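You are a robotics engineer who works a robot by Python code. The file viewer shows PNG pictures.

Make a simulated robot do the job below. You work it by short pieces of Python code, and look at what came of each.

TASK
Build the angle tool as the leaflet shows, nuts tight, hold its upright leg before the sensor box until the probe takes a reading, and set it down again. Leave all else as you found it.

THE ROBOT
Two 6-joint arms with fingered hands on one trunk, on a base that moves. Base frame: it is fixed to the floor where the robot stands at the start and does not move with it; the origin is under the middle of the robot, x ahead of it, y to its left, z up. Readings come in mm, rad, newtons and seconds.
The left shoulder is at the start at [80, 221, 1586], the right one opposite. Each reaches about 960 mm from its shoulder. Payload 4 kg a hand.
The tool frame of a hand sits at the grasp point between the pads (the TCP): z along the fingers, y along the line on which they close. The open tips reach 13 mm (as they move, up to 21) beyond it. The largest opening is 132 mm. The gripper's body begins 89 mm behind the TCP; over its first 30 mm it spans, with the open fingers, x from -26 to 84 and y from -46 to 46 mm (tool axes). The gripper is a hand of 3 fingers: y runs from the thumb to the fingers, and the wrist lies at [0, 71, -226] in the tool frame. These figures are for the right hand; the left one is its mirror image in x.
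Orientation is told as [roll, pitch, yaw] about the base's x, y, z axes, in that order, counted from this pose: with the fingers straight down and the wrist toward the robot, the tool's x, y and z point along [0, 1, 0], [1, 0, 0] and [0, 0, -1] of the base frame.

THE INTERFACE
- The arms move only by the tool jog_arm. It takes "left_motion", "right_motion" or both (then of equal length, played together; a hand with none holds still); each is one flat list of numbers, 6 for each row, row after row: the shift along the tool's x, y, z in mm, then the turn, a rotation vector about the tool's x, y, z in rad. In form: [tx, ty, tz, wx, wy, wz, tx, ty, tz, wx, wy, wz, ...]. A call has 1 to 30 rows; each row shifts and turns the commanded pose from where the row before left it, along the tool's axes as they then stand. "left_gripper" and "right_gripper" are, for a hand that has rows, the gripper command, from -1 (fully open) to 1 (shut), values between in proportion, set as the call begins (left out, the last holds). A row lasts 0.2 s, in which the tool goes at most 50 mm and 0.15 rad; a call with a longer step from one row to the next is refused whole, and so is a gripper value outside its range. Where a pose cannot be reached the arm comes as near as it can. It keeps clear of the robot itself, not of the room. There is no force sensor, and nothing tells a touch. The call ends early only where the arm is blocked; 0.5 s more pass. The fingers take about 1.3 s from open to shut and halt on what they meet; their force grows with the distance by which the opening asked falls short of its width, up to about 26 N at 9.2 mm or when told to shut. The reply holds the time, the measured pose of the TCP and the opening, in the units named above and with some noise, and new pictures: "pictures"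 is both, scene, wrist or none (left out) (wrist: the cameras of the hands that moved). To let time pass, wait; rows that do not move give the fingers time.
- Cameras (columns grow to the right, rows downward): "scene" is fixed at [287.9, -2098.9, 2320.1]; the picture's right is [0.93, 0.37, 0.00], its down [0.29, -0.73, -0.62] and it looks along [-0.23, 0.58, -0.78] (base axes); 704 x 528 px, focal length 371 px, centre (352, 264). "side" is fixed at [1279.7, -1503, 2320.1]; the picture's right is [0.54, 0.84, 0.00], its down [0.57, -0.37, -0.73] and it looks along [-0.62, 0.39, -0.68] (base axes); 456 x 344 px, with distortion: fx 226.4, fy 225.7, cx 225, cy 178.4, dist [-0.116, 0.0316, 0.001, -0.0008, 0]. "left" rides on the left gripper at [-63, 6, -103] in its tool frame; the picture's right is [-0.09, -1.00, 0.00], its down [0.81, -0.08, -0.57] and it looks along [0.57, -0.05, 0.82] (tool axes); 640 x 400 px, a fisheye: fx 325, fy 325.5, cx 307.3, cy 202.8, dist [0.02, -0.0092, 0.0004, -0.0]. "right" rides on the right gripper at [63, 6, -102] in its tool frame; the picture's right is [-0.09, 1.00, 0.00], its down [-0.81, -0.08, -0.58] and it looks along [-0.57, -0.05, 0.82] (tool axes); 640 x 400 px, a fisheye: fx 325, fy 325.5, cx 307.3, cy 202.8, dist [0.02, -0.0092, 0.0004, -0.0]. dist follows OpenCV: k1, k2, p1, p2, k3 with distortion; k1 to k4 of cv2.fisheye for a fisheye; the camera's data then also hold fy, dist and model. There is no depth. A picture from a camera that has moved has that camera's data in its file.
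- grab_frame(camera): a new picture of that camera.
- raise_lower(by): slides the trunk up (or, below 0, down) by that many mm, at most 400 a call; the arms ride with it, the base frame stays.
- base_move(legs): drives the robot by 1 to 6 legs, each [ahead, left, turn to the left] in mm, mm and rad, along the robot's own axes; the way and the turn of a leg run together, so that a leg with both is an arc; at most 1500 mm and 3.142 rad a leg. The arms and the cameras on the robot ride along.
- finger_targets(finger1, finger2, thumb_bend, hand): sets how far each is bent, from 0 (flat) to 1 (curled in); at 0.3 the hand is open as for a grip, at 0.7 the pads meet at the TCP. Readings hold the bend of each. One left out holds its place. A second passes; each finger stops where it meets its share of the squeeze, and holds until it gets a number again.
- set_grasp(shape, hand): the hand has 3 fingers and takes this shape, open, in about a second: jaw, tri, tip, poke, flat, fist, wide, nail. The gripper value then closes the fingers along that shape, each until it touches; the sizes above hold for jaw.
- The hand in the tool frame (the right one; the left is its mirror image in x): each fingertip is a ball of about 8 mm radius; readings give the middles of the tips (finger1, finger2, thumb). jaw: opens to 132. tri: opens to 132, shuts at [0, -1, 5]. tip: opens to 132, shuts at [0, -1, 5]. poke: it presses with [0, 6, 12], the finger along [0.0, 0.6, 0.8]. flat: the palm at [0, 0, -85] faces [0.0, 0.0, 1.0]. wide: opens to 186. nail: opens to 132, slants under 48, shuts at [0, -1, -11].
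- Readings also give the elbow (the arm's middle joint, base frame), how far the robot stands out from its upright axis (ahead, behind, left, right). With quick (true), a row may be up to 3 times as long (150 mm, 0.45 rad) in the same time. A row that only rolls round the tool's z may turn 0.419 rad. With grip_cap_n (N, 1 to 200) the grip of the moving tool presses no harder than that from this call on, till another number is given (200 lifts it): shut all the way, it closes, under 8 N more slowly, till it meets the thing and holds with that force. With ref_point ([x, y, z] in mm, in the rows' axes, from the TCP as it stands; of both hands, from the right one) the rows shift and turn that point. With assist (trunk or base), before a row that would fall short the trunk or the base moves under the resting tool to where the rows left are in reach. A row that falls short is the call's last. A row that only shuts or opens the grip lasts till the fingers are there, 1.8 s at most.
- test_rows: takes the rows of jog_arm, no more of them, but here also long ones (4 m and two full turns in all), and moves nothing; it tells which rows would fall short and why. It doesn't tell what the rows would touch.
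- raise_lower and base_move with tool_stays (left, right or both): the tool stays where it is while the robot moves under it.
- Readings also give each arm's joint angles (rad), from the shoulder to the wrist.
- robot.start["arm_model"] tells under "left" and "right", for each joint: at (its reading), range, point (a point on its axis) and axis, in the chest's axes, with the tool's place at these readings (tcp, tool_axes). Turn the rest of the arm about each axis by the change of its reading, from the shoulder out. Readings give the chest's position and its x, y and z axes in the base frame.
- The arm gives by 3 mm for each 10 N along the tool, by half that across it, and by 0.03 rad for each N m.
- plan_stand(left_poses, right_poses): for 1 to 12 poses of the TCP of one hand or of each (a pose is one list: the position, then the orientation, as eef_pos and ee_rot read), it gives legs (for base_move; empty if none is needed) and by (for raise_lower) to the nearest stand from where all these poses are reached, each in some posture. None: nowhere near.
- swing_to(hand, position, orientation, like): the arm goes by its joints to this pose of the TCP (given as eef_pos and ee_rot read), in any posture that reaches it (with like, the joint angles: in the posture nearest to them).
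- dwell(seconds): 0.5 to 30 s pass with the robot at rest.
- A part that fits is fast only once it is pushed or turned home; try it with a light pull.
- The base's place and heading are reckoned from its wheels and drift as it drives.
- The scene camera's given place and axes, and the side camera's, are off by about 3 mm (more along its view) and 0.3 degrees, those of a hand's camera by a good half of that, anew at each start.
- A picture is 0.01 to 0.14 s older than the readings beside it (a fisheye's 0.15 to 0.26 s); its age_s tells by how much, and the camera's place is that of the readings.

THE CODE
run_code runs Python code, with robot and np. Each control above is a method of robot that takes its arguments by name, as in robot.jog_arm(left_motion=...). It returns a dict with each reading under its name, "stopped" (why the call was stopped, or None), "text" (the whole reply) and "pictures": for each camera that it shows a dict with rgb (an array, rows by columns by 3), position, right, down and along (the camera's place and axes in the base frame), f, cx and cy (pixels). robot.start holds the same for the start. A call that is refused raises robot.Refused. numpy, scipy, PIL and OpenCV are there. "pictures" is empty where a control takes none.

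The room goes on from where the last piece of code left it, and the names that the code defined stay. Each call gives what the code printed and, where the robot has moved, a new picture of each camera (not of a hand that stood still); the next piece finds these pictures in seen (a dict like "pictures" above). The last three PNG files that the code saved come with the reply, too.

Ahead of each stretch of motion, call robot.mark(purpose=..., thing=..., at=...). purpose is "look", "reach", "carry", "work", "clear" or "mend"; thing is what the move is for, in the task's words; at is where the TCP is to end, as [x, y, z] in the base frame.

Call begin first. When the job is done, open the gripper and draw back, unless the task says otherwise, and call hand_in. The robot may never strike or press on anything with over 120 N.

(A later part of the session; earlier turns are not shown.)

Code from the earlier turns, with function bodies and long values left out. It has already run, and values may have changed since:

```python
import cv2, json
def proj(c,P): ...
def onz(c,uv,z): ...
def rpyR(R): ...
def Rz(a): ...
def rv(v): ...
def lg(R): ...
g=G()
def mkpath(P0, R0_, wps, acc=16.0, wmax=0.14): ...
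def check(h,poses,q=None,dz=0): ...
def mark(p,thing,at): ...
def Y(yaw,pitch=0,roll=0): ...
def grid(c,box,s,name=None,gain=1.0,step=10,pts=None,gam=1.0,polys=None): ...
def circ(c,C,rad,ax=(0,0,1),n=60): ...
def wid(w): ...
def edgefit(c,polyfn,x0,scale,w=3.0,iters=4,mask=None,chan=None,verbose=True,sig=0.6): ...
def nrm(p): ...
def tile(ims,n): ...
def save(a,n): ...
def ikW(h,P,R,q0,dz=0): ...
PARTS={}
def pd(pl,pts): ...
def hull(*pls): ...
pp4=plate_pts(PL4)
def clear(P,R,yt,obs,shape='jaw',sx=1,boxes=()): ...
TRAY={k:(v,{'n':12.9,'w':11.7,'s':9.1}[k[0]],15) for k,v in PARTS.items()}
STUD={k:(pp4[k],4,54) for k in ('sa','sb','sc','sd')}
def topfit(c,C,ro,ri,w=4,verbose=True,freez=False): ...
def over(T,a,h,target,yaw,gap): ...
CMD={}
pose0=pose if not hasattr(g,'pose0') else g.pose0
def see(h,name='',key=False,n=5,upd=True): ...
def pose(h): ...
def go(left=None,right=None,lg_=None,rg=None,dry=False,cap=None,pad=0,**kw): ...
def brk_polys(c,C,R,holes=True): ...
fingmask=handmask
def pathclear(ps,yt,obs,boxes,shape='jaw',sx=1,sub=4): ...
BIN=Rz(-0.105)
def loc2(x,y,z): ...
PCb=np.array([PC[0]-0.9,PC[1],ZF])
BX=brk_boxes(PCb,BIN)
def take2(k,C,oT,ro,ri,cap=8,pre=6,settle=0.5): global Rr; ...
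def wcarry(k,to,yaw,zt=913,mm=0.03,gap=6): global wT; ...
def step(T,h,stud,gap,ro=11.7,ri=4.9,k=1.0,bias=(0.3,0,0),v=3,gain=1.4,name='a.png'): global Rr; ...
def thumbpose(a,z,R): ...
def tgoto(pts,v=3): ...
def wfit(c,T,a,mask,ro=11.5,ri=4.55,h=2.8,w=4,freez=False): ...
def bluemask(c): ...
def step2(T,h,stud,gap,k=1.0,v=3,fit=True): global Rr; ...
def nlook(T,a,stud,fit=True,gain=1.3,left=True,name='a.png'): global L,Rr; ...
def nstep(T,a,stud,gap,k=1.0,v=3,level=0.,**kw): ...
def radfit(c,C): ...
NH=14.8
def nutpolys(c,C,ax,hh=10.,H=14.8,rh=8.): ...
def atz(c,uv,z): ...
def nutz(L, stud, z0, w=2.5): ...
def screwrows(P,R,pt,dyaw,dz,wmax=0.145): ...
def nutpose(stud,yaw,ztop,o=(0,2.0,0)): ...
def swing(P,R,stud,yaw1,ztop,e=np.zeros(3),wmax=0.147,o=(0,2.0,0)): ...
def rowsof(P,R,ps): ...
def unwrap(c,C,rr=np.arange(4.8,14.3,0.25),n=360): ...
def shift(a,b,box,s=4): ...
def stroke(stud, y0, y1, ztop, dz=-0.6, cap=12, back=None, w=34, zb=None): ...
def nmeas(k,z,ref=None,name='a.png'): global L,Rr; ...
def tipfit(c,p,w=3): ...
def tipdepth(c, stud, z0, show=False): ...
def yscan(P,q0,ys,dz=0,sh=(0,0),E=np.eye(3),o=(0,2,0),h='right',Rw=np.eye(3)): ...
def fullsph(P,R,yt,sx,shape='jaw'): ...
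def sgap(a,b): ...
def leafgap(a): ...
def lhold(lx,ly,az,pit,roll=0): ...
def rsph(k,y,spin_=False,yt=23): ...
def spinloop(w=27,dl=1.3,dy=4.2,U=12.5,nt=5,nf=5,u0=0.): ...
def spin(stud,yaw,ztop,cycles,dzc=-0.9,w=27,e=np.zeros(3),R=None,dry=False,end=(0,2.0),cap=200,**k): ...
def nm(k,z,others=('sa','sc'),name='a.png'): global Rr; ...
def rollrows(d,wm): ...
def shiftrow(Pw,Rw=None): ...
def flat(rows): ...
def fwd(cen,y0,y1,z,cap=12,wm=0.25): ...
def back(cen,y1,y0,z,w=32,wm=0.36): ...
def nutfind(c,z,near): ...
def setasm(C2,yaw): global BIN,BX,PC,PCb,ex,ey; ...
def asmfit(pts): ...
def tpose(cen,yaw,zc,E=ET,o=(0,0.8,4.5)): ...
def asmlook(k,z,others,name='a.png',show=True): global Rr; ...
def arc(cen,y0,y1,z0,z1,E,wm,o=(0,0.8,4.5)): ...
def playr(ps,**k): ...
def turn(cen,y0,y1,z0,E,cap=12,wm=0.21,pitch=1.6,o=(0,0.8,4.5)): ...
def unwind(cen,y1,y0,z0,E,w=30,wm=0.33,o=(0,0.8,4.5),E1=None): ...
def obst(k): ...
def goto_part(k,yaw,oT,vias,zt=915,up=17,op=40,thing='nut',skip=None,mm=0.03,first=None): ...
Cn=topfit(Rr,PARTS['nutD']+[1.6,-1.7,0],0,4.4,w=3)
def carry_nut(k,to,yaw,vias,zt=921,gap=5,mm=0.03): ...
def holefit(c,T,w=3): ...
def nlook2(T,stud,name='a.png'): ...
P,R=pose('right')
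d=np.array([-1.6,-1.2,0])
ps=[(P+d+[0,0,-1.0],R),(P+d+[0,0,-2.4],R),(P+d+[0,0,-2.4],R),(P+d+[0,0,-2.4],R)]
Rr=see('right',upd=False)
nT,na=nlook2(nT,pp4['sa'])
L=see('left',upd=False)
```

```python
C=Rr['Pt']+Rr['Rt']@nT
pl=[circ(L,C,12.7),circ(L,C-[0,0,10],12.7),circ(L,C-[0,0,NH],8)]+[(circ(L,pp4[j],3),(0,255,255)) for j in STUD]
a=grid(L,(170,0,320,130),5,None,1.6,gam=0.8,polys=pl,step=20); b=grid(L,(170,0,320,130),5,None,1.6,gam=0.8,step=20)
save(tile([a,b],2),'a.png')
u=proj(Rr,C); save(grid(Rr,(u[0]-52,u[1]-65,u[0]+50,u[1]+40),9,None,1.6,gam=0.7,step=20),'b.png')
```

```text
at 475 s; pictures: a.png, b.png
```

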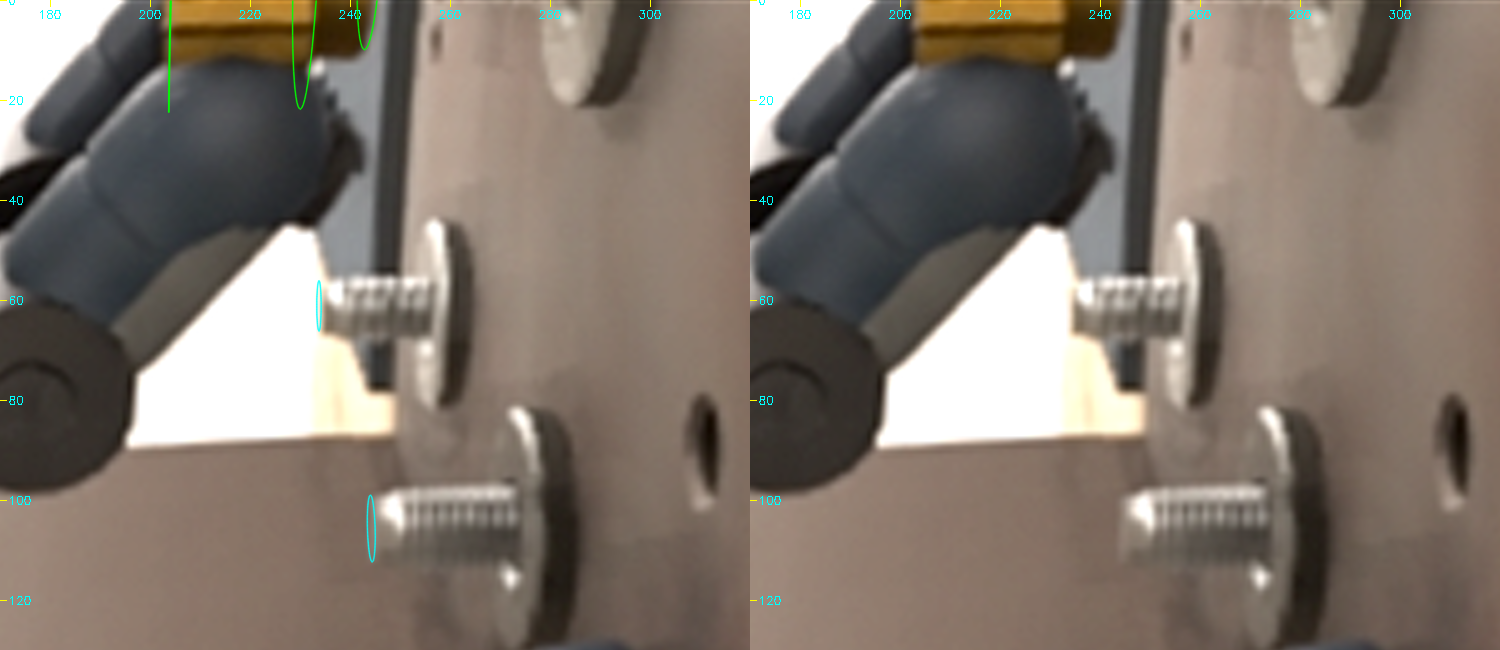

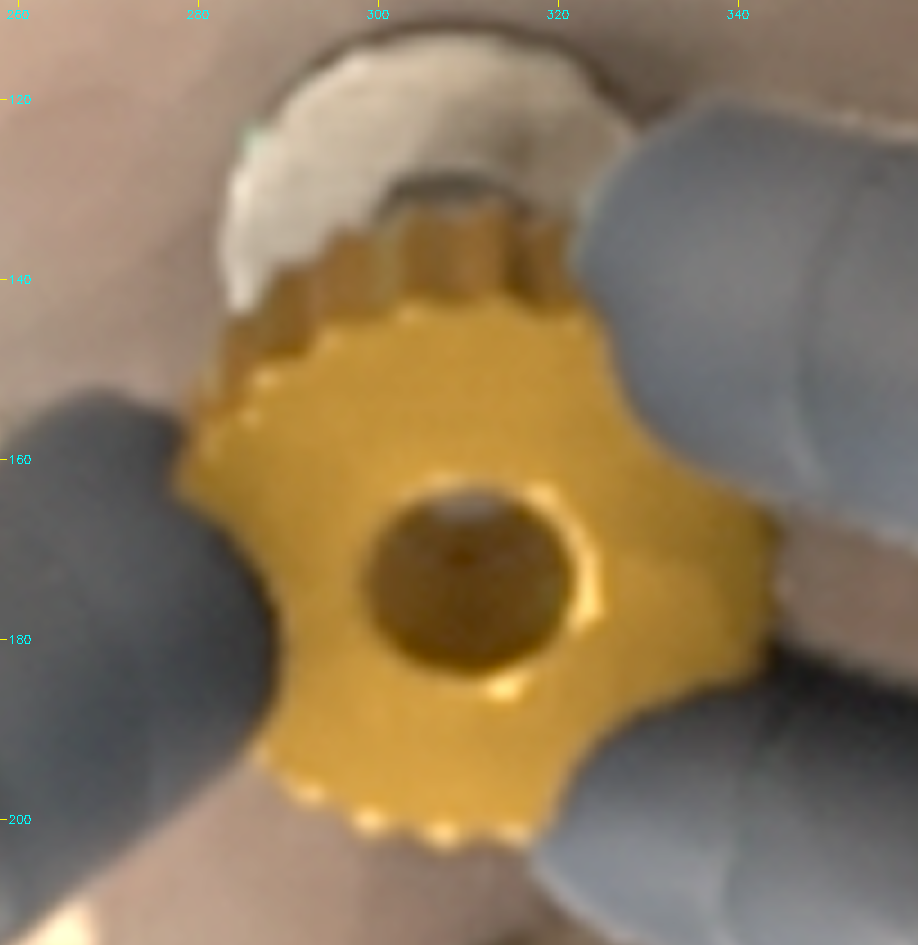

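```python
P,R=pose('right'); print(P)
d=np.array([-0.4,1.1,0]); ps=[(P+d+[0,0,-0.6],R),(P+d+[0,0,-1.4],R),(P+d+[0,0,-3.4],R),(P+d+[0,0,-5.4],R),(P+d+[0,0,-5.4],R)]
playr(ps)
Rr=see('right',upd=False); nT,na=nlook2(nT,pp4['sa'])
L=see('left',upd=False); C=Rr['Pt']+Rr['Rt']@nT
pl=[circ(L,C,12.7),circ(L,C-[0,0,10],12.7),circ(L,C-[0,0,NH],8)]+[(circ(L,pp4[j],3),(0,255,255)) for j in STUD]
grid(L,(170,0,320,130),5,'b.png',1.6,gam=0.8,polys=pl,step=20)
```

```text
[446.31  221.942 905.637]
Traceback (most recent call last):
  File "code269", line 3, in <module>
    playr(ps)
    ~~~~~^^^^
  File "code254", line 21, in playr
    ck=check('right',ps); assert ck['margin']>0.02 and ck['err']<0.002,ck
                                 ^^^^^^^^^^^^^^^^^^^^^^^^^^^^^^^^^^^^^
AssertionError: {'margin': np.float64(-0.06), 'err': np.float64(0.009), 'dq': np.float64(0.38), 'q': array([-0.79,  1.03,  0.  , -0.02,  0.54, -1.48,  0.75])}
at 475 s; pictures: none, as the robot has not moved
```

```python
ys=np.r_[np.arange(-0.15,-2.2,-0.2)]
ys2=np.arange(-0.15,3.9,0.25)
PL,RL=pose0('left')
for dz in (0,-20,-40,-60,-100):
    ql,e,ml=ikW('left',PL,RL,g.r['left_joint angles'],dz)
    for nm,E,zc in (('E0',np.eye(3),891.0),('E17',rv([-0.17,0,0]),886.0)):
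        o=(0,0.8,4.5); P=np.r_[pp4['sa'][:2],zc]
        a=yscan(P,g.r['right_joint angles'],ys,dz,E=E,o=o); b=yscan(P,g.r['right_joint angles'],ys2,dz,E=E,o=o)
        al=a[::-1]+b[1:]
        print(dz,nm,'L %.2f'%ml,' '.join('%.1f:%.2f'%(y,m) for y,m,q in al[::2]))
```

```text
0 E0 L 0.56 -2.1:0.03 -1.7:0.59 -1.3:0.82 -0.9:0.64 -0.5:0.41 -0.1:-9.00 0.3:-9.00 0.8:-9.00 1.4:-9.00 1.9:-9.00 2.4:-2.03 2.9:-1.57 3.4:-1.06 3.9:-0.39
0 E17 L 0.56 -2.1:0.01 -1.7:0.50 -1.3:0.70 -0.9:0.62 -0.5:0.51 -0.1:0.38 0.3:0.26 0.8:0.18 1.4:0.25 1.9:0.37 2.4:0.53 2.9:0.65 3.4:0.68 3.9:0.08
-20 E0 L 0.48 -2.1:0.03 -1.7:0.56 -1.3:0.80 -0.9:0.58 -0.5:0.40 -0.1:0.20 0.3:-9.00 0.8:-9.00 1.4:-9.00 1.9:-2.48 2.4:-1.97 2.9:-1.52 3.4:-1.02 3.9:-0.38
-20 E17 L 0.48 -2.1:0.00 -1.7:0.48 -1.3:0.78 -0.9:0.61 -0.5:0.44 -0.1:0.30 0.3:0.18 0.8:0.14 1.4:0.17 1.9:0.28 2.4:0.46 2.9:0.68 3.4:0.65 3.9:0.07
-40 E0 L 0.42 -2.1:0.02 -1.7:0.53 -1.3:0.75 -0.9:0.53 -0.5:0.34 -0.1:0.21 0.3:-9.00 0.8:-9.00 1.4:-9.00 1.9:-9.00 2.4:-9.00 2.9:-9.00 3.4:-9.00 3.9:-9.00
-40 E17 L 0.42 -2.1:-0.00 -1.7:0.46 -1.3:0.72 -0.9:0.55 -0.5:0.38 -0.1:0.23 0.3:0.09 0.8:0.04 1.4:0.09 1.9:0.21 2.4:0.40 2.9:0.62 3.4:0.63 3.9:0.06
-60 E0 L 0.35 -2.1:0.01 -1.7:0.51 -1.3:0.70 -0.9:0.48 -0.5:0.28 -0.1:0.13 0.3:0.08 0.8:-9.00 1.4:0.09 1.9:0.12 2.4:0.31 2.9:0.56 3.4:0.68 3.9:0.08
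-60 E17 L 0.35 -2.1:-0.01 -1.7:0.44 -1.3:0.67 -0.9:0.50 -0.5:0.32 -0.1:0.17 0.3:0.02 0.8:-0.03 1.4:0.01 1.9:0.15 2.4:0.34 2.9:0.56 3.4:0.60 3.9:0.05
-100 E0 L 0.24 -2.1:-0.00 -1.7:0.46 -1.3:0.60 -0.9:0.39 -0.5:0.19 -0.1:0.02 0.3:-0.12 0.8:-0.15 1.4:-0.12 1.9:-0.00 2.4:0.21 2.9:0.47 3.4:0.62 3.9:0.06
-100 E17 L 0.24 -2.1:-0.01 -1.7:0.41 -1.3:0.56 -0.9:0.40 -0.5:0.22 -0.1:0.05 0.3:-0.10 0.8:-0.16 1.4:-0.11 1.9:0.04 2.4:0.24 2.9:0.46 3.4:0.56 3.9:0.04
at 475 s; pictures: none, as the robot has not moved
```

```python
P,R=pose('right'); e=Rr['Pt']-P; print(e)
Cc=P+R@nT+np.array([-0.4,1.1,0])   # commanded nut top, corrected
y0=rpyR(R)[2]; ps=[]
for t in (0.25,0.6,0.9,1.0,1.0):
    Rn=Rz(-0.45*t)@R; ps.append((Cc+[0,0,-1.0*t]-Rn@nT,Rn))
playr(ps)
Rr=see('right',upd=False); nT,na=nlook2(nT,pp4['sa'])
L=see('left',upd=False); C=Rr['Pt']+Rr['Rt']@nT
pl=[circ(L,C,12.7),circ(L,C-[0,0,10],12.7),circ(L,C-[0,0,NH],8)]+[(circ(L,pp4[j],3),(0,255,255)) for j in STUD]
grid(L,(170,0,320,130),5,'b.png',1.6,gam=0.8,polys=pl,step=20)
```

```text
[ 1.288 -1.185  0.532]
  t 477.4 e [-0.3 -0.5  0.7] rot err [ 0.    -0.005 -0.   ] [15.1, 10.3, -12.9] None
loc  209 rms 0.35 Pt [445.74 222.83 905.88] d [ 0.68 -1.55  0.77] rpy [ 0.002 -0.005 -0.601]
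T [1.66 2.76 0.69] a [-0.026 -0.071 -0.997] foot-stud [ 0.08 -1.03  2.37] top-stud [-1.08 -0.74 17.12] [[11.8, 15.1, 5.3], [-11.8, 10.3, 5.8], [-0.6, -12.9, 3.6]]
loc  26 rms 0.50 Pt [516.25 260.65 871.44] d [-1.11  0.17  0.28] rpy [ 0.006 -1.277 -1.51 ]
at 477 s; pictures: scene, right, side, a.png, b.png
```

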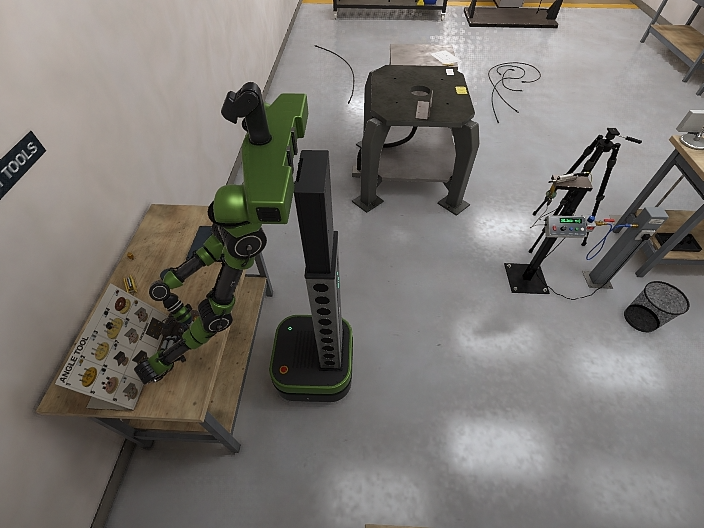

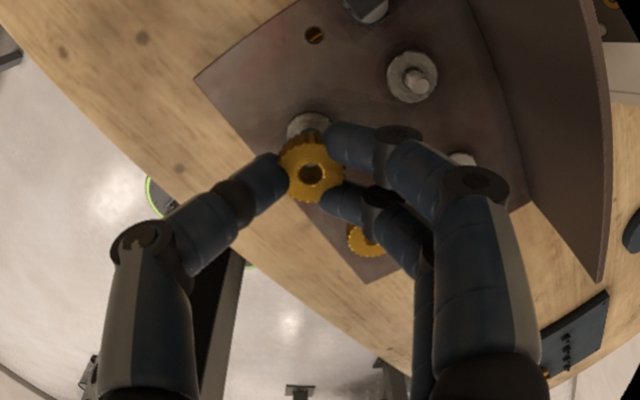

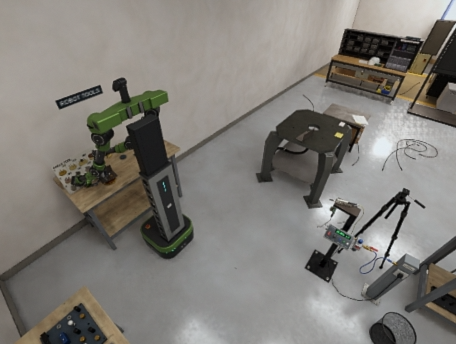

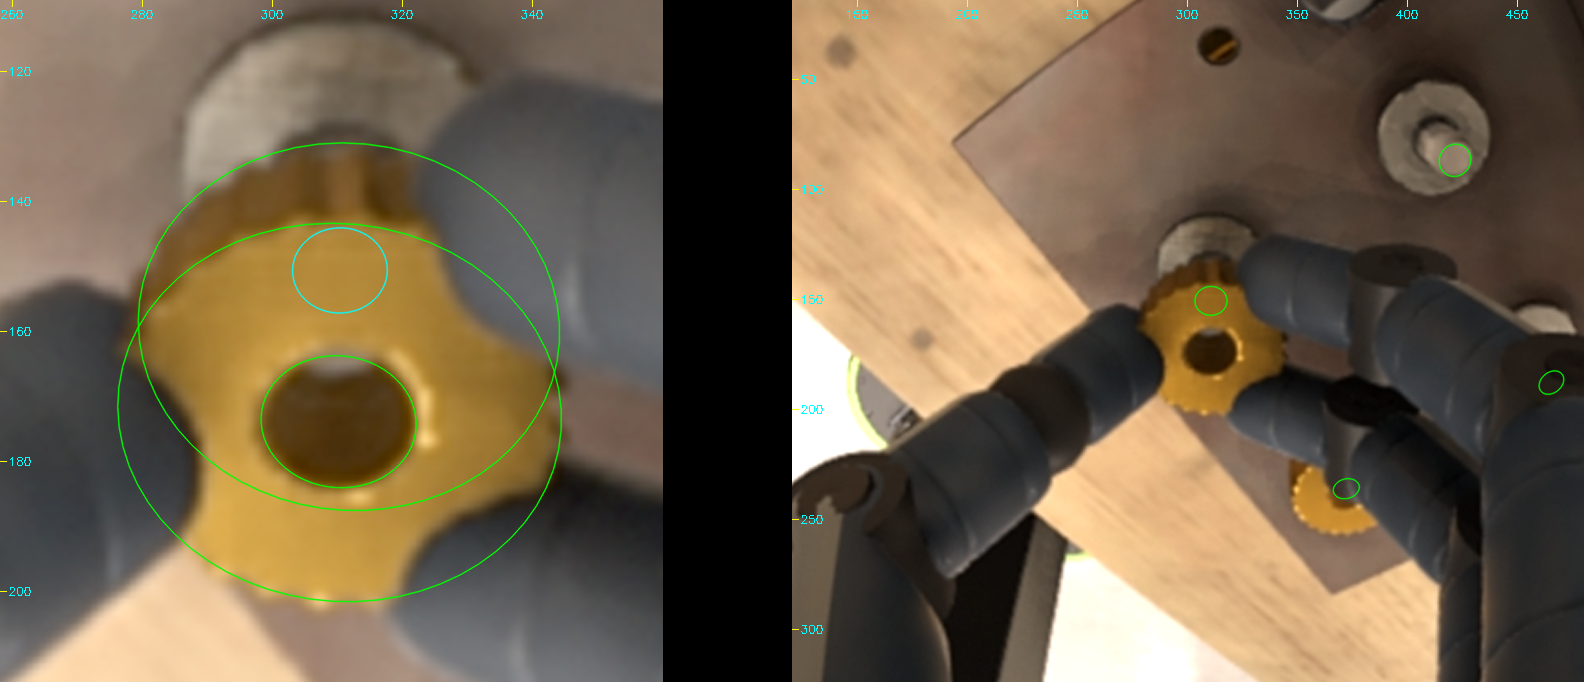

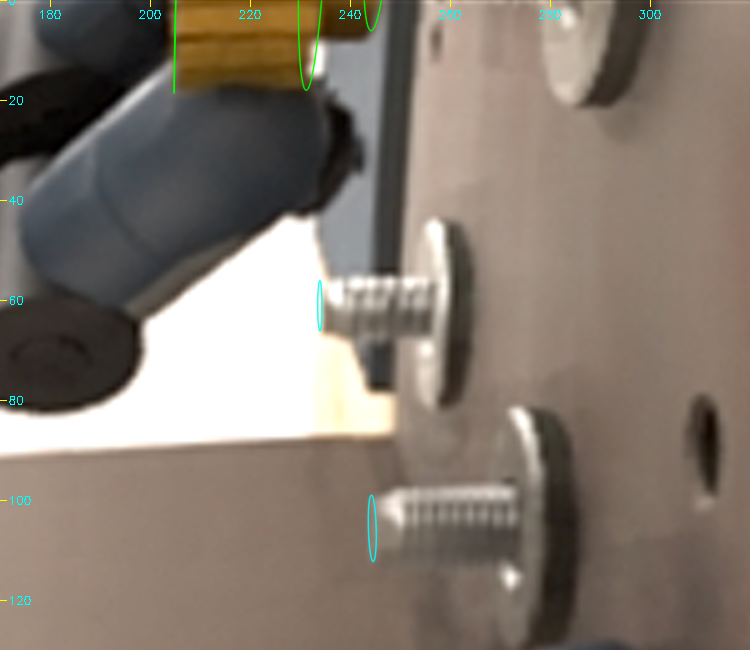

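```python
def nl2(k):
    global Rr,L,nT,na
    Rr=see('right',upd=False); nT,na=nlook2(nT,pp4[k])
    L=see('left',upd=False); C=Rr['Pt']+Rr['Rt']@nT; u=proj(L,pp4[k])
    pl=[circ(L,C,12.7),circ(L,C-[0,0,10],12.7),circ(L,C-[0,0,NH],8)]+[(circ(L,pp4[j],3),(0,255,255)) for j in STUD]
    x0=int(np.clip(u[0]-80,0,480)); y0=int(np.clip(u[1]-65,0,270))
    grid(L,(x0,y0,x0+150,y0+130),5,'b.png',1.6,gam=0.8,polys=pl,step=20)
P,R=pose('right')
d=np.array([0.5,0.7,0]); ps=[(P+d+[0,0,-0.6],R),(P+d+[0,0,-1.6],R),(P+d+[0,0,-3.6],R),(P+d+[0,0,-6],R),(P+d+[0,0,-6],R)]
playr(ps); nl2('sa')
```

```text
t 478.6 e [1.5 0.2 0.4] rot err [ 0.001 -0.004 -0.002] [15.1, 10.3, -12.9] None
loc  212 rms 0.36 Pt [446.84 223.61 899.26] d [-0.08 -2.35  0.47] rpy [ 0.002 -0.004 -0.602]
T [1.71 2.78 0.69] a [ 0.074 -0.001 -0.997] foot-stud [-0.48 -0.84 -4.26] top-stud [ 0.06  0.08 10.5 ] [[11.8, 15.1, 5.3], [-11.8, 10.3, 5.8], [-0.6, -12.9, 3.6]]
loc  27 rms 0.49 Pt [516.27 260.58 871.42] d [-1.08  0.11  0.26] rpy [ 0.007 -1.277 -1.511]
at 479 s; pictures: scene, right, side, a.png, b.png
```

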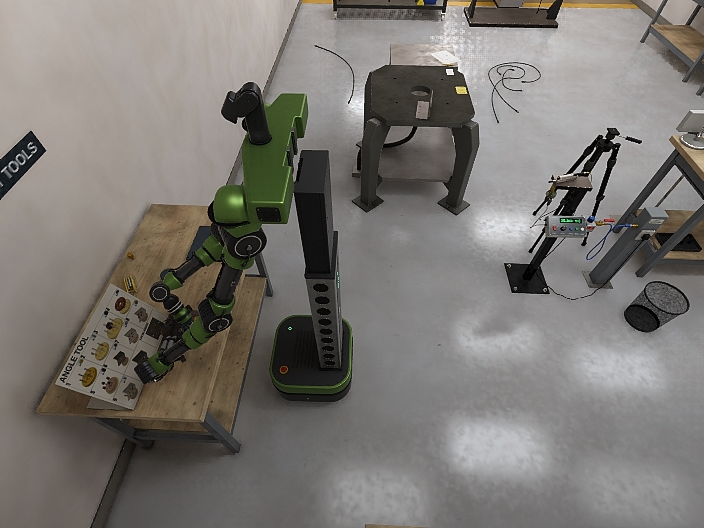

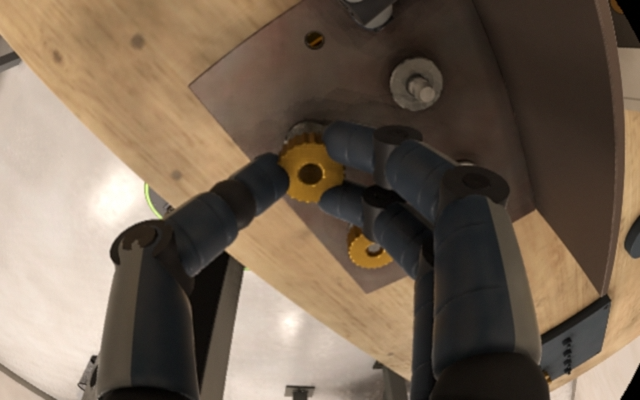

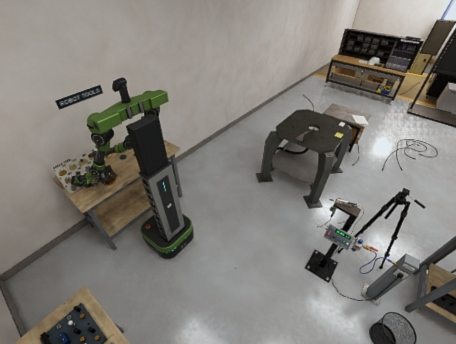

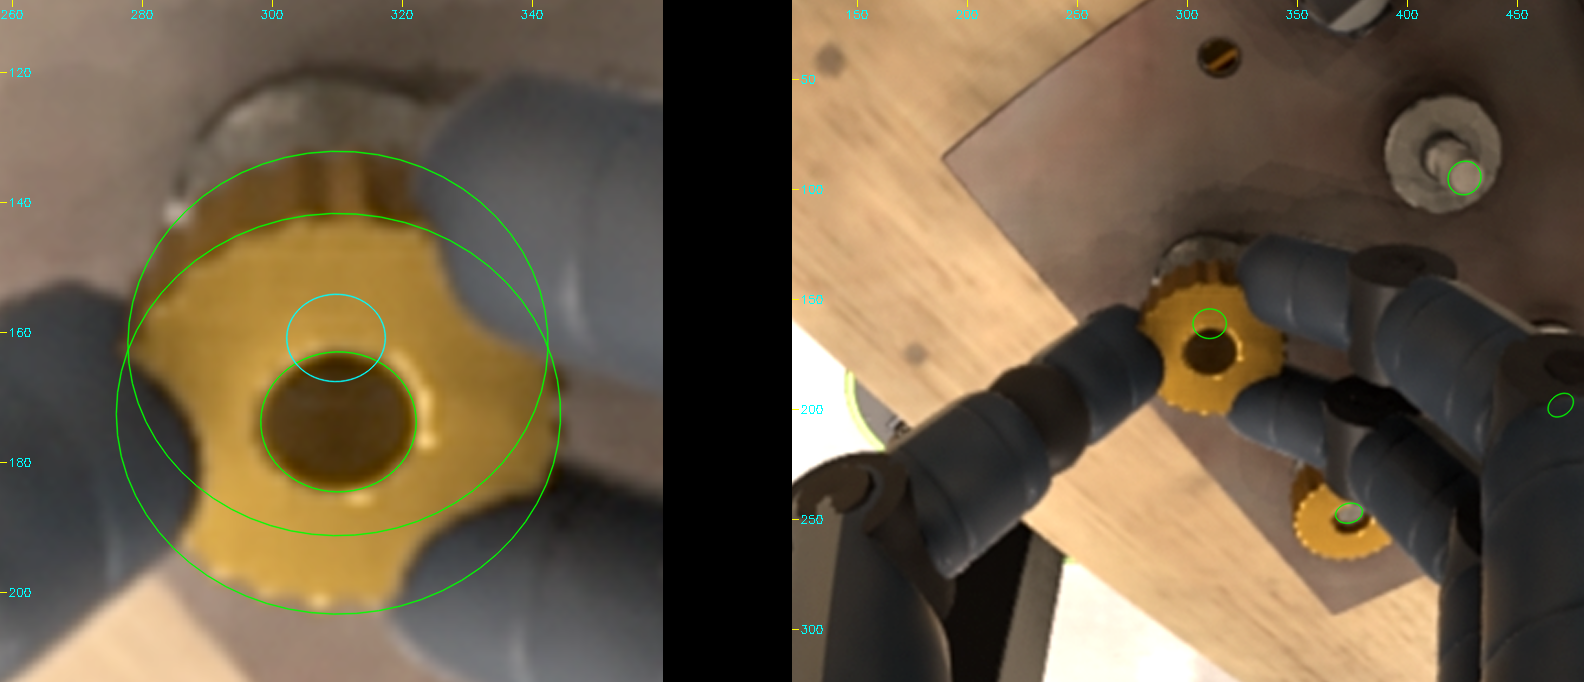

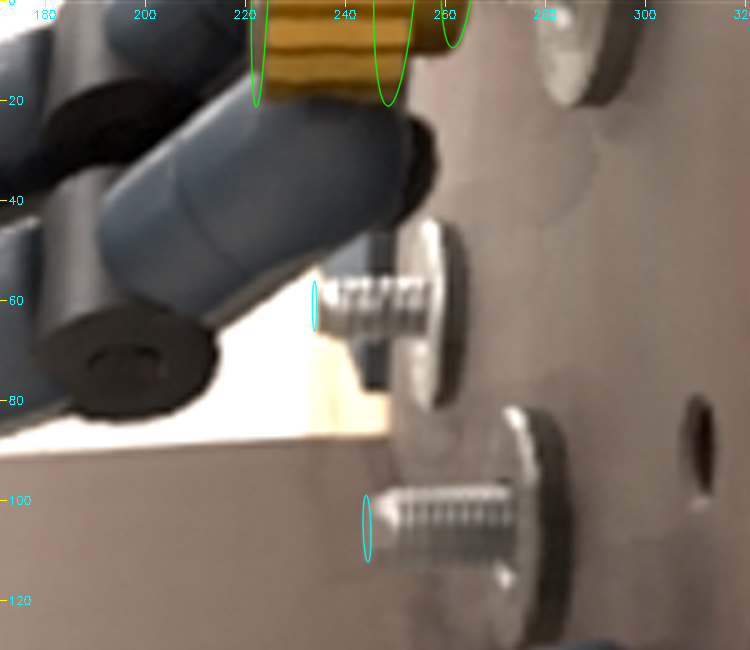

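```python
SL=fullsph(*pose0('left'),9,-1)
cen=pp4['sa']
for tl in (0.12,0.15,0.17):
  E=rv([-tl,0,0])
  for zc,w in ((890,30),(886,30),(886,20)):
    out=[]
    q=np.array(g.r['right_joint angles']); 
    for y in np.r_[-2.05,-1.8,-1.4,-0.8,0,0.8,1.2,1.6,2.0,2.6,3.2,3.5,3.68]:
        p,r=tpose(cen,y,zc,E); c_=clear(p,r,w/2+8,obst('sa'),boxes=BX); gl=sgap(SL,fullsph(p,r,w/2+8,1))
        out.append('%.1f:%.0f%s/%.0f'%(y,c_[0],c_[1][:2],gl))
    a=yscan(np.r_[cen[:2],zc],g.r['right_joint angles'],np.arange(-0.6,3.7,0.2),E=E,o=(0,0.8,4.5))
    print(tl,zc,w,'m %.2f'%min(m for y,m,q in a),' '.join(out))
```

```text
0.12 890 30 m -9.00 -2.0:6fl/12 -1.8:6fl/22 -1.4:6fl/42 -0.8:6fl/33 0.0:6fl/19 0.8:6fl/17 1.2:4sd/17 1.6:3sd/26 2.0:6fl/38 2.6:6fl/36 3.2:6fl/21 3.5:6fl/12 3.7:6fl/8
0.12 886 30 m -9.00 -2.0:2fl/11 -1.8:2fl/21 -1.4:2fl/42 -0.8:2fl/32 0.0:2fl/18 0.8:2fl/16 1.2:2sd/16 1.6:0sd/26 2.0:2fl/38 2.6:2fl/36 3.2:2fl/19 3.5:2fl/10 3.7:2fl/6
0.12 886 20 m -9.00 -2.0:3fl/13 -1.8:3fl/22 -1.4:3fl/42 -0.8:3fl/32 0.0:3fl/20 0.8:3fl/19 1.2:3fl/18 1.6:3fl/26 2.0:3fl/37 2.6:3fl/37 3.2:3fl/21 3.5:3fl/12 3.7:3fl/9
0.15 890 30 m -9.00 -2.0:5fl/11 -1.8:5fl/21 -1.4:5fl/42 -0.8:5fl/33 0.0:5fl/20 0.8:5fl/18 1.2:4sd/18 1.6:2sd/27 2.0:5fl/38 2.6:5fl/36 3.2:5fl/20 3.5:5fl/11 3.7:5fl/7
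0.15 886 30 m -9.00 -2.0:1fl/10 -1.8:1fl/20 -1.4:1fl/42 -0.8:1fl/32 0.0:1fl/18 0.8:1fl/16 1.2:1sd/17 1.6:-1sd/26 2.0:1fl/38 2.6:1fl/35 3.2:1fl/19 3.5:1fl/9 3.7:1fl/5
0.15 886 20 m -9.00 -2.0:2fl/11 -1.8:2fl/21 -1.4:2fl/42 -0.8:2fl/32 0.0:2fl/20 0.8:2fl/20 1.2:2fl/19 1.6:2sd/26 2.0:2fl/37 2.6:2fl/36 3.2:2fl/21 3.5:2fl/11 3.7:2fl/7
0.17 890 30 m 0.24 -2.0:5fl/10 -1.8:5fl/21 -1.4:5fl/42 -0.8:5fl/34 0.0:5fl/20 0.8:5fl/18 1.2:3sd/18 1.6:1sd/27 2.0:5fl/38 2.6:5fl/36 3.2:5fl/20 3.5:5fl/10 3.7:5fl/6
0.17 886 30 m 0.17 -2.0:1fl/9 -1.8:1fl/20 -1.4:1fl/42 -0.8:1fl/32 0.0:1fl/19 0.8:1fl/17 1.2:0sd/17 1.6:-2sd/26 2.0:1fl/38 2.6:1fl/35 3.2:1fl/18 3.5:1fl/9 3.7:1fl/4
0.17 886 20 m 0.17 -2.0:2fl/10 -1.8:2fl/21 -1.4:2fl/42 -0.8:2fl/32 0.0:2fl/21 0.8:2fl/20 1.2:2fl/20 1.6:1sd/27 2.0:2fl/37 2.6:2fl/36 3.2:2fl/20 3.5:2fl/11 3.7:2fl/6
at 479 s; pictures: none, as the robot has not moved
```

```python
P,R=pose('right'); e=Rr['Pt']-P; print('e',e)
C0=P+R@nT; C1=np.r_[pp4['sa'][:2]-0.4*e[:2],C0[2]]
mark('work','nut',P+[0,0,-6])
ps=[(P+[0,0,-2],R),(P+[0,0,-4.2],R),(P+[0,0,-5.6],R)]
y0=rpyR(R)[2]; dy=-2.05-y0; n=8; u=np.r_[0.6,np.ones(n-2),0.6]; t=np.cumsum(u)/u.sum()
for s in t:
    Rn=Rz(dy*s)@R; ps.append((C0+(C1-C0)*s+[0,0,-5.6-0.3*s]-Rn@nT,Rn))
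print(check('right',ps),min(sgap(SL,fullsph(p,r,15,1)) for p,r in ps))
playr(ps)
Rr=see('right',upd=False); C=nutfind(Rr,895,pp4['sa']); print(C-pp4['sa'],tipdepth(Rr,C,895)); nT,na=nlook2(nT,pp4['sa'])
```

```text
e [ 0.704 -1.538  0.622]
{'margin': np.float64(0.18), 'err': np.float64(0.0), 'dq': np.float64(0.27), 'q': array([-0.86,  0.38,  0.  ,  1.15,  0.2 , -0.85,  2.82])} 20.185342588772436
  t 481.4 e [0.4 0.9 1.6] rot err [ 0.007 -0.001 -0.002] [15.1, 10.3, -12.9] None
loc  107 rms 0.39 Pt [450.   226.79 894.36] d [ 0.48 -1.63 -0.25] rpy [-0.002  0.006 -2.048]
[ 0.381 -0.06   6.92 ] (6.04, 0.38)
T [1.23 2.92 0.69] a [ 0.017 -0.047 -0.999] foot-stud [-0.82 -0.14 -9.22] top-stud [-0.28  0.27  5.56] [[11.8, 15.1, 5.3], [-11.8, 10.3, 5.8], [-0.6, -12.9, 3.6]]
at 481 s; pictures: scene, right, side, a.png
```

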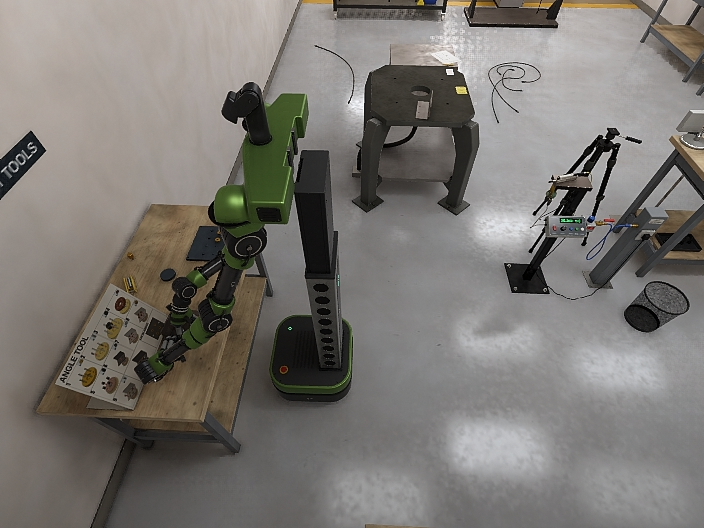

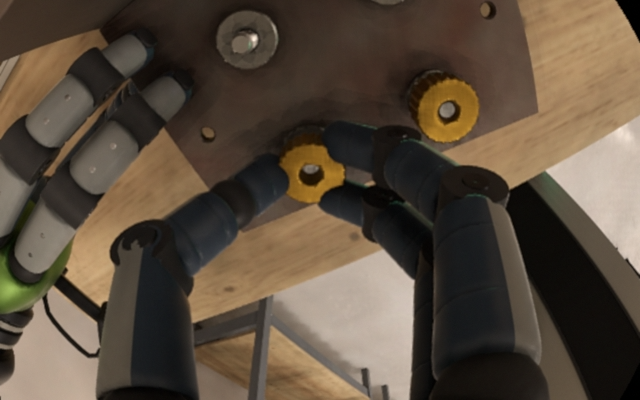

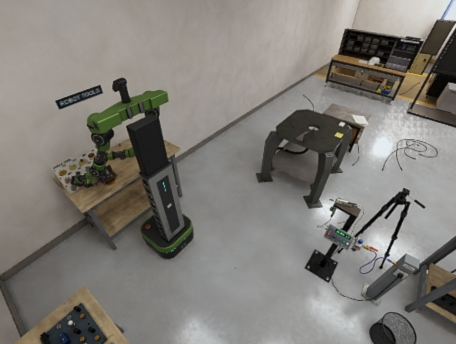

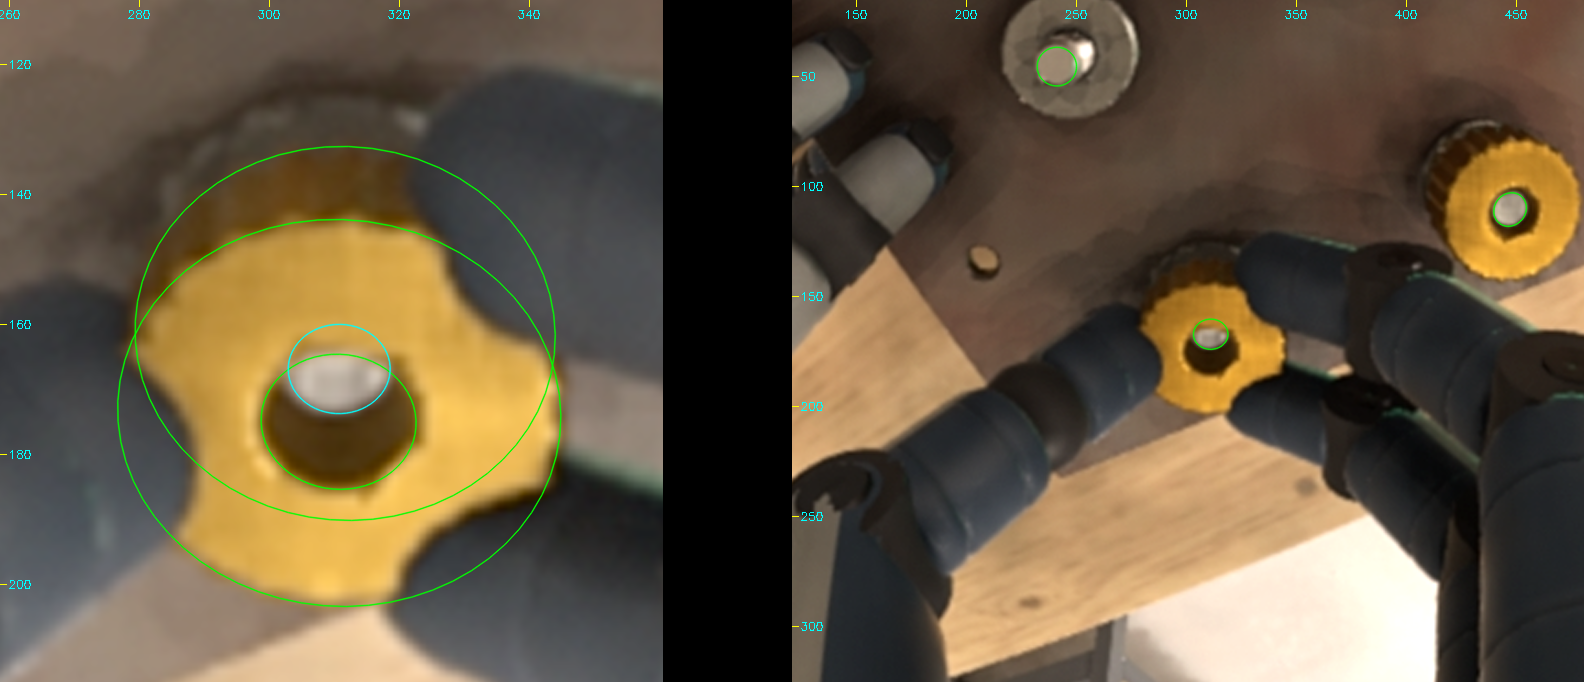

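```python
def unwind2(cen,y1,y0,z0,E,w=30,wm=0.33,bump=4,yb=(0.2,3.0),o=(0,0.8,4.5),first=False):
    P,R=pose('right')
    ps=arc(cen,y1,y0,z0+0.3,z0+0.3,E,wm,o); n=len(ps); u=np.r_[0.6,np.ones(n-2),0.6]; ys=y1+(y0-y1)*np.cumsum(u)/u.sum()
    p0=tpose(cen,y1,z0+0.3,E,o); dP=P-p0[0]; dR=lg(p0[1].T@R); out=[(P+[0,0,0.3],R)]
    for i,((p,r),y) in enumerate(zip(ps,ys)):
        b=np.clip((y-yb[0])/(yb[1]-yb[0]),0,1); k=max(0,1-(i+1)/4)
        out.append((p+k*dP+[0,0,bump*min(1,1.6*np.sin(np.pi*b))],r@rv(k*dR)))
    playr(out,right_gripper=wid(w))
E=rv([-0.17,0,0]); cen=pp4['sa'].copy(); zc=889.6
mark('work','nut',tpose(cen,3.58,zc,E)[0])
unwind2(cen,-2.05,3.58,zc,E)
C,D=asmlook('sa',894.3,['sb','sc','sd'])
```

```text
t 486.7 e [1.1 0.7 1.8] rot err [ 0.003 -0.003 -0.006] [23.4, 22.5, -24.1] None
loc  292 rms 0.30 Pt [452.61 224.32 895.36] d [ 0.52 -1.27 -1.23] rpy [ 0.001 -0.168 -2.714]
   err vs cmd [1.17 0.29 1.16] [-0.    -0.002 -0.011]
code78:14: RuntimeWarning: divide by zero encountered in divide
  ww=np.minimum(stg/np.percentile(stg,70),1)
code78:14: RuntimeWarning: invalid value encountered in divide
  ww=np.minimum(stg/np.percentile(stg,70),1)
Traceback (most recent call last):
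  File "code276", line 12, in <module>
    C,D=asmlook('sa',894.3,['sb','sc','sd'])
        ~~~~~~~^^^^^^^^^^^^^^^^^^^^^^^^^^^^^
  File "code254", line 7, in asmlook
    pts[j]=tipfit(Rr,pp4[j]+np.r_[d[:2]*0.5,0],w=5) if j not in DONE else topfit(Rr,np.r_[pp4[j][:2]+d[:2]*0.5,DONE[j]],12.6,4.3,w=5,verbose=False)
                                                                          ~~~~~~^^^^^^^^^^^^^^^^^^^^^^^^^^^^^^^^^^^^^^^^^^^^^^^^^^^^^^^^^^^^^^^^^^^
  File "code139", line 12, in topfit
    x=edgefit(c,pf,C[:3] if freez else C[:2],1.,w=w,iters=5,verbose=verbose); return np.array([x[0],x[1],x[2] if freez else C[2]])
  File "code78", line 16, in edgefit
    s=least_squares(lambda y:ww*((polyfn(y)[0]-q)*n).sum(1),x,loss='soft_l1',f_scale=0.3,x_scale=scale); x=s.x; w=max(1.5,w*0.75)
ValueError: Residuals are not finite in the initial point.
at 487 s; pictures: scene, right, side
```

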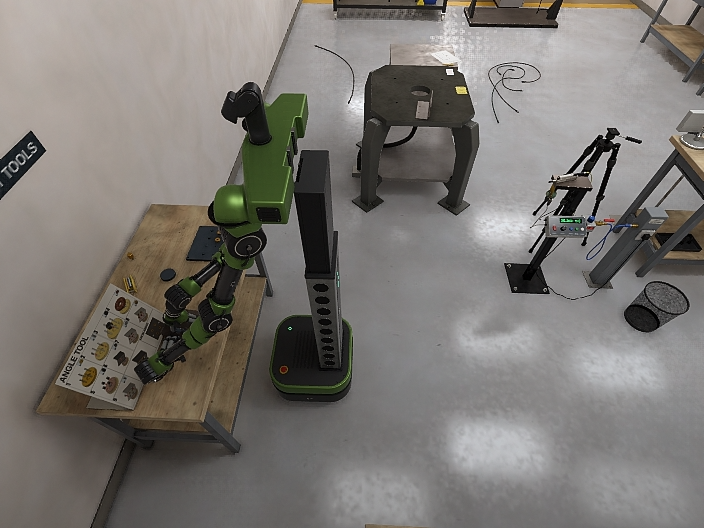

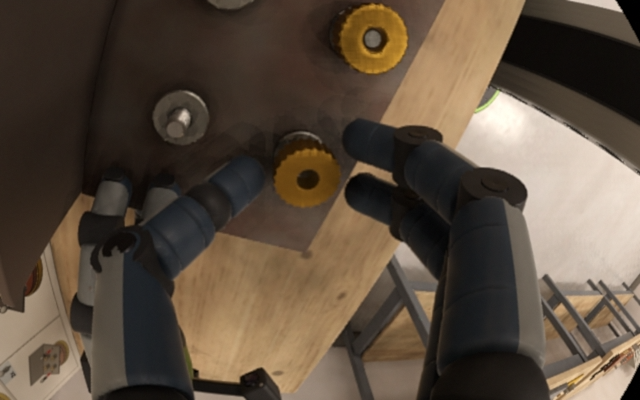

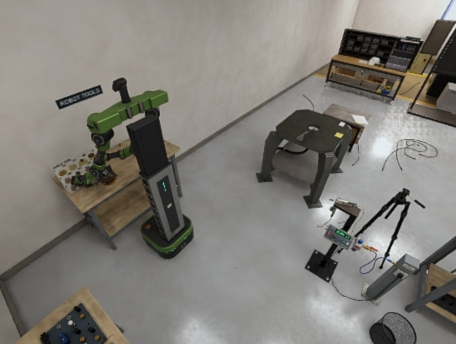

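```python
C=nutfind(Rr,894.3,pp4['sa']); print(C-pp4['sa'],tipdepth(Rr,C,894.3),Rr['Rt'].T@(C-Rr['Pt']))
u=proj(Rr,C)
save(tile([grid(Rr,(u[0]-190,0,u[0]+150,u[1]+140),2.2,gain=1.4,step=50,polys=brk_polys(Rr,PCb,BIN,)[:4]+[circ(Rr,pp4[j],3) for j in STUD]),grid(Rr,(u[0]-50,u[1]-55,u[0]+50,u[1]+45),6.6,None,1.5,gam=0.8,polys=[circ(Rr,C,12.6),circ(Rr,C,4.3)])],2),'a.png')
```

```text
[ -3.847 -54.556   6.22 ] (1.94, 0.4) [47.842 28.267  5.918]
at 487 s; pictures: a.png
```

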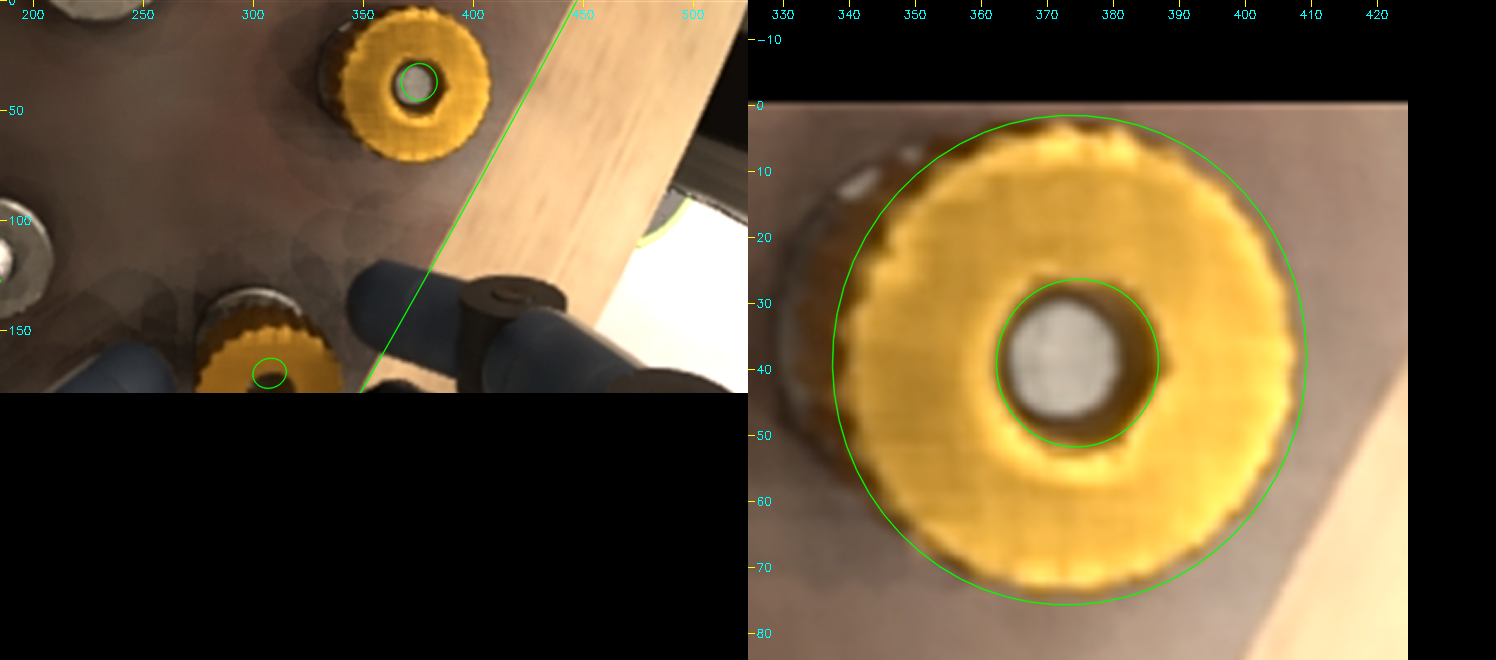

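```python
def nutfind(c,z,near):
    u=proj(c,np.r_[near[:2],z]); im=cv2.GaussianBlur(c['rgb'].astype(np.float32),(0,0),1)
    yy,xx=np.mgrid[:im.shape[0],:im.shape[1]]; roi=np.hypot(xx-u[0],yy-u[1])<48
    b=(im[...,0]>1.9*im[...,2]+10)&(im[...,1]>1.35*im[...,2])&roi
    m=(b&(im[...,0]>0.72*np.percentile(im[...,0][b],90))).astype(np.uint8)
    n,lab,stt,cen=cv2.connectedComponentsWithStats(m)
    k=min([j for j in range(1,n) if stt[j,4]>400],key=lambda j:np.linalg.norm(cen[j]-u)); x,y,w,h=stt[k,:4]
    C=onz(c,(x+w/2-0.5,y+h/2-0.5),z)
    if np.linalg.norm(C[:2]-near[:2])>5: print('nutfind far',C-near); C=np.r_[near[:2],z]
    return topfit(c,C,12.6,4.3,w=4,verbose=False)
CM=CMD['right']; C,D=asmlook('sa',894.3,['sb','sc','sd'])
```

```text
loc  294 rms 0.31 Pt [452.61 224.34 895.4 ] d [ 0.53 -1.25 -1.2 ] rpy [ 0.001 -0.168 -2.714]
asm [473.21 193.73 -11.1 ] res [ 0.  -0.   0.   0.1 -0.1 -0. ]
moved [0.5 1. ] tool [-0.9  1.7  1.4] depth (6.86, 0.1) knurl 2.78 asm yaw -0.111 ['sa', 'sb', 'sd']
at 487 s; pictures: a.png
```

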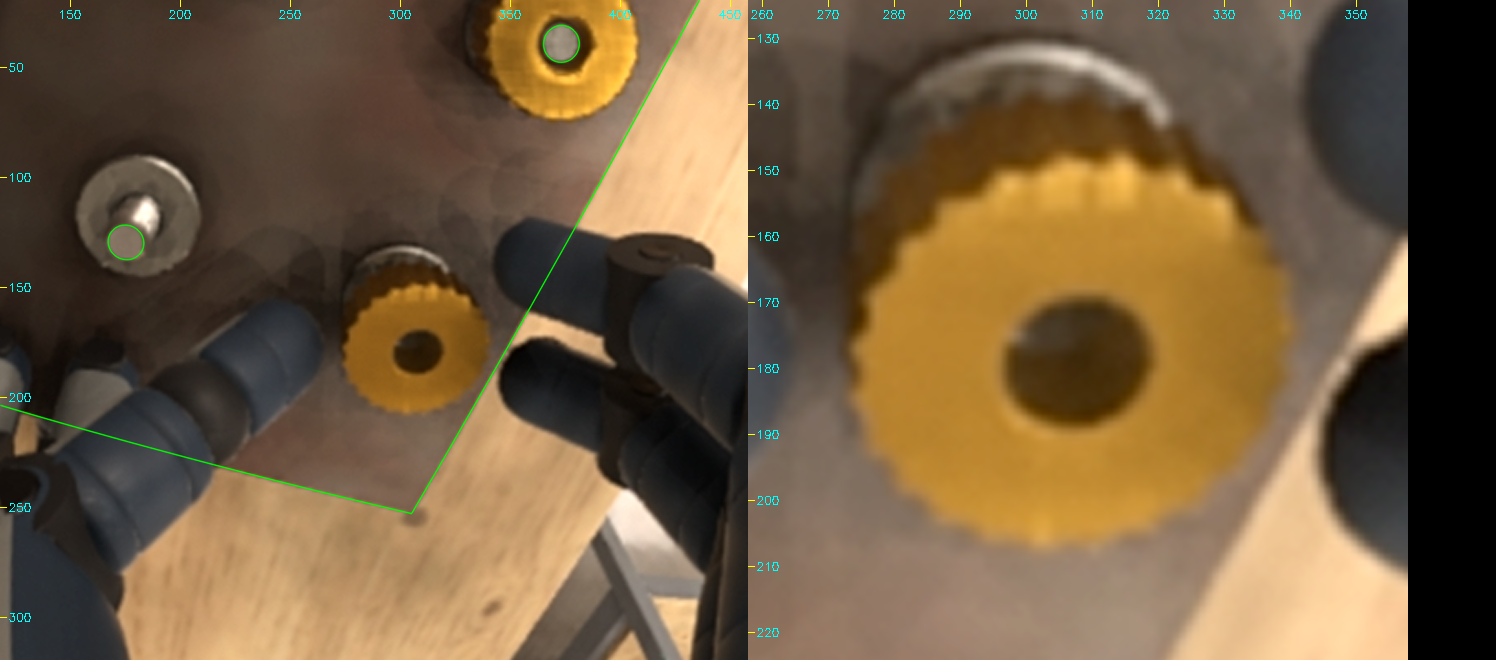

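```python
cen=pp4['sa'].copy(); zc=889.6
mark('work','nut',tpose(cen,-2.05,zc-1.4,E)[0])
turn(cen,3.58,-2.05,zc,E,cap=12)
Rr=see('right',upd=False); C=nutfind(Rr,893.2,pp4['sa']); print(C-pp4['sa'],tipdepth(Rr,C,893.2))
u=proj(Rr,C)
save(tile([grid(Rr,(u[0]-190,u[1]-160,u[0]+150,u[1]+140),2.2,gain=1.4,step=50,polys=brk_polys(Rr,PCb,BIN,)[:4]+[circ(Rr,pp4[j],3) for j in STUD]),grid(Rr,(u[0]-50,u[1]-55,u[0]+50,u[1]+45),6.6,None,1.5,gam=0.8)],2),'a.png')
```

```text
t 493.0 e [0.2 1.4 0.1] rot err [ 0.005  0.001 -0.004] [15.5, 15.9, -18.9] None
loc  99 rms 0.50 Pt [451.43 225.39 892.92] d [-0.12 -2.4  -0.11] rpy [-0.004 -0.166 -2.049]
[-1.075 -0.717  5.12 ] (4.89, 0.43)
at 493 s; pictures: scene, right, side, a.png
```

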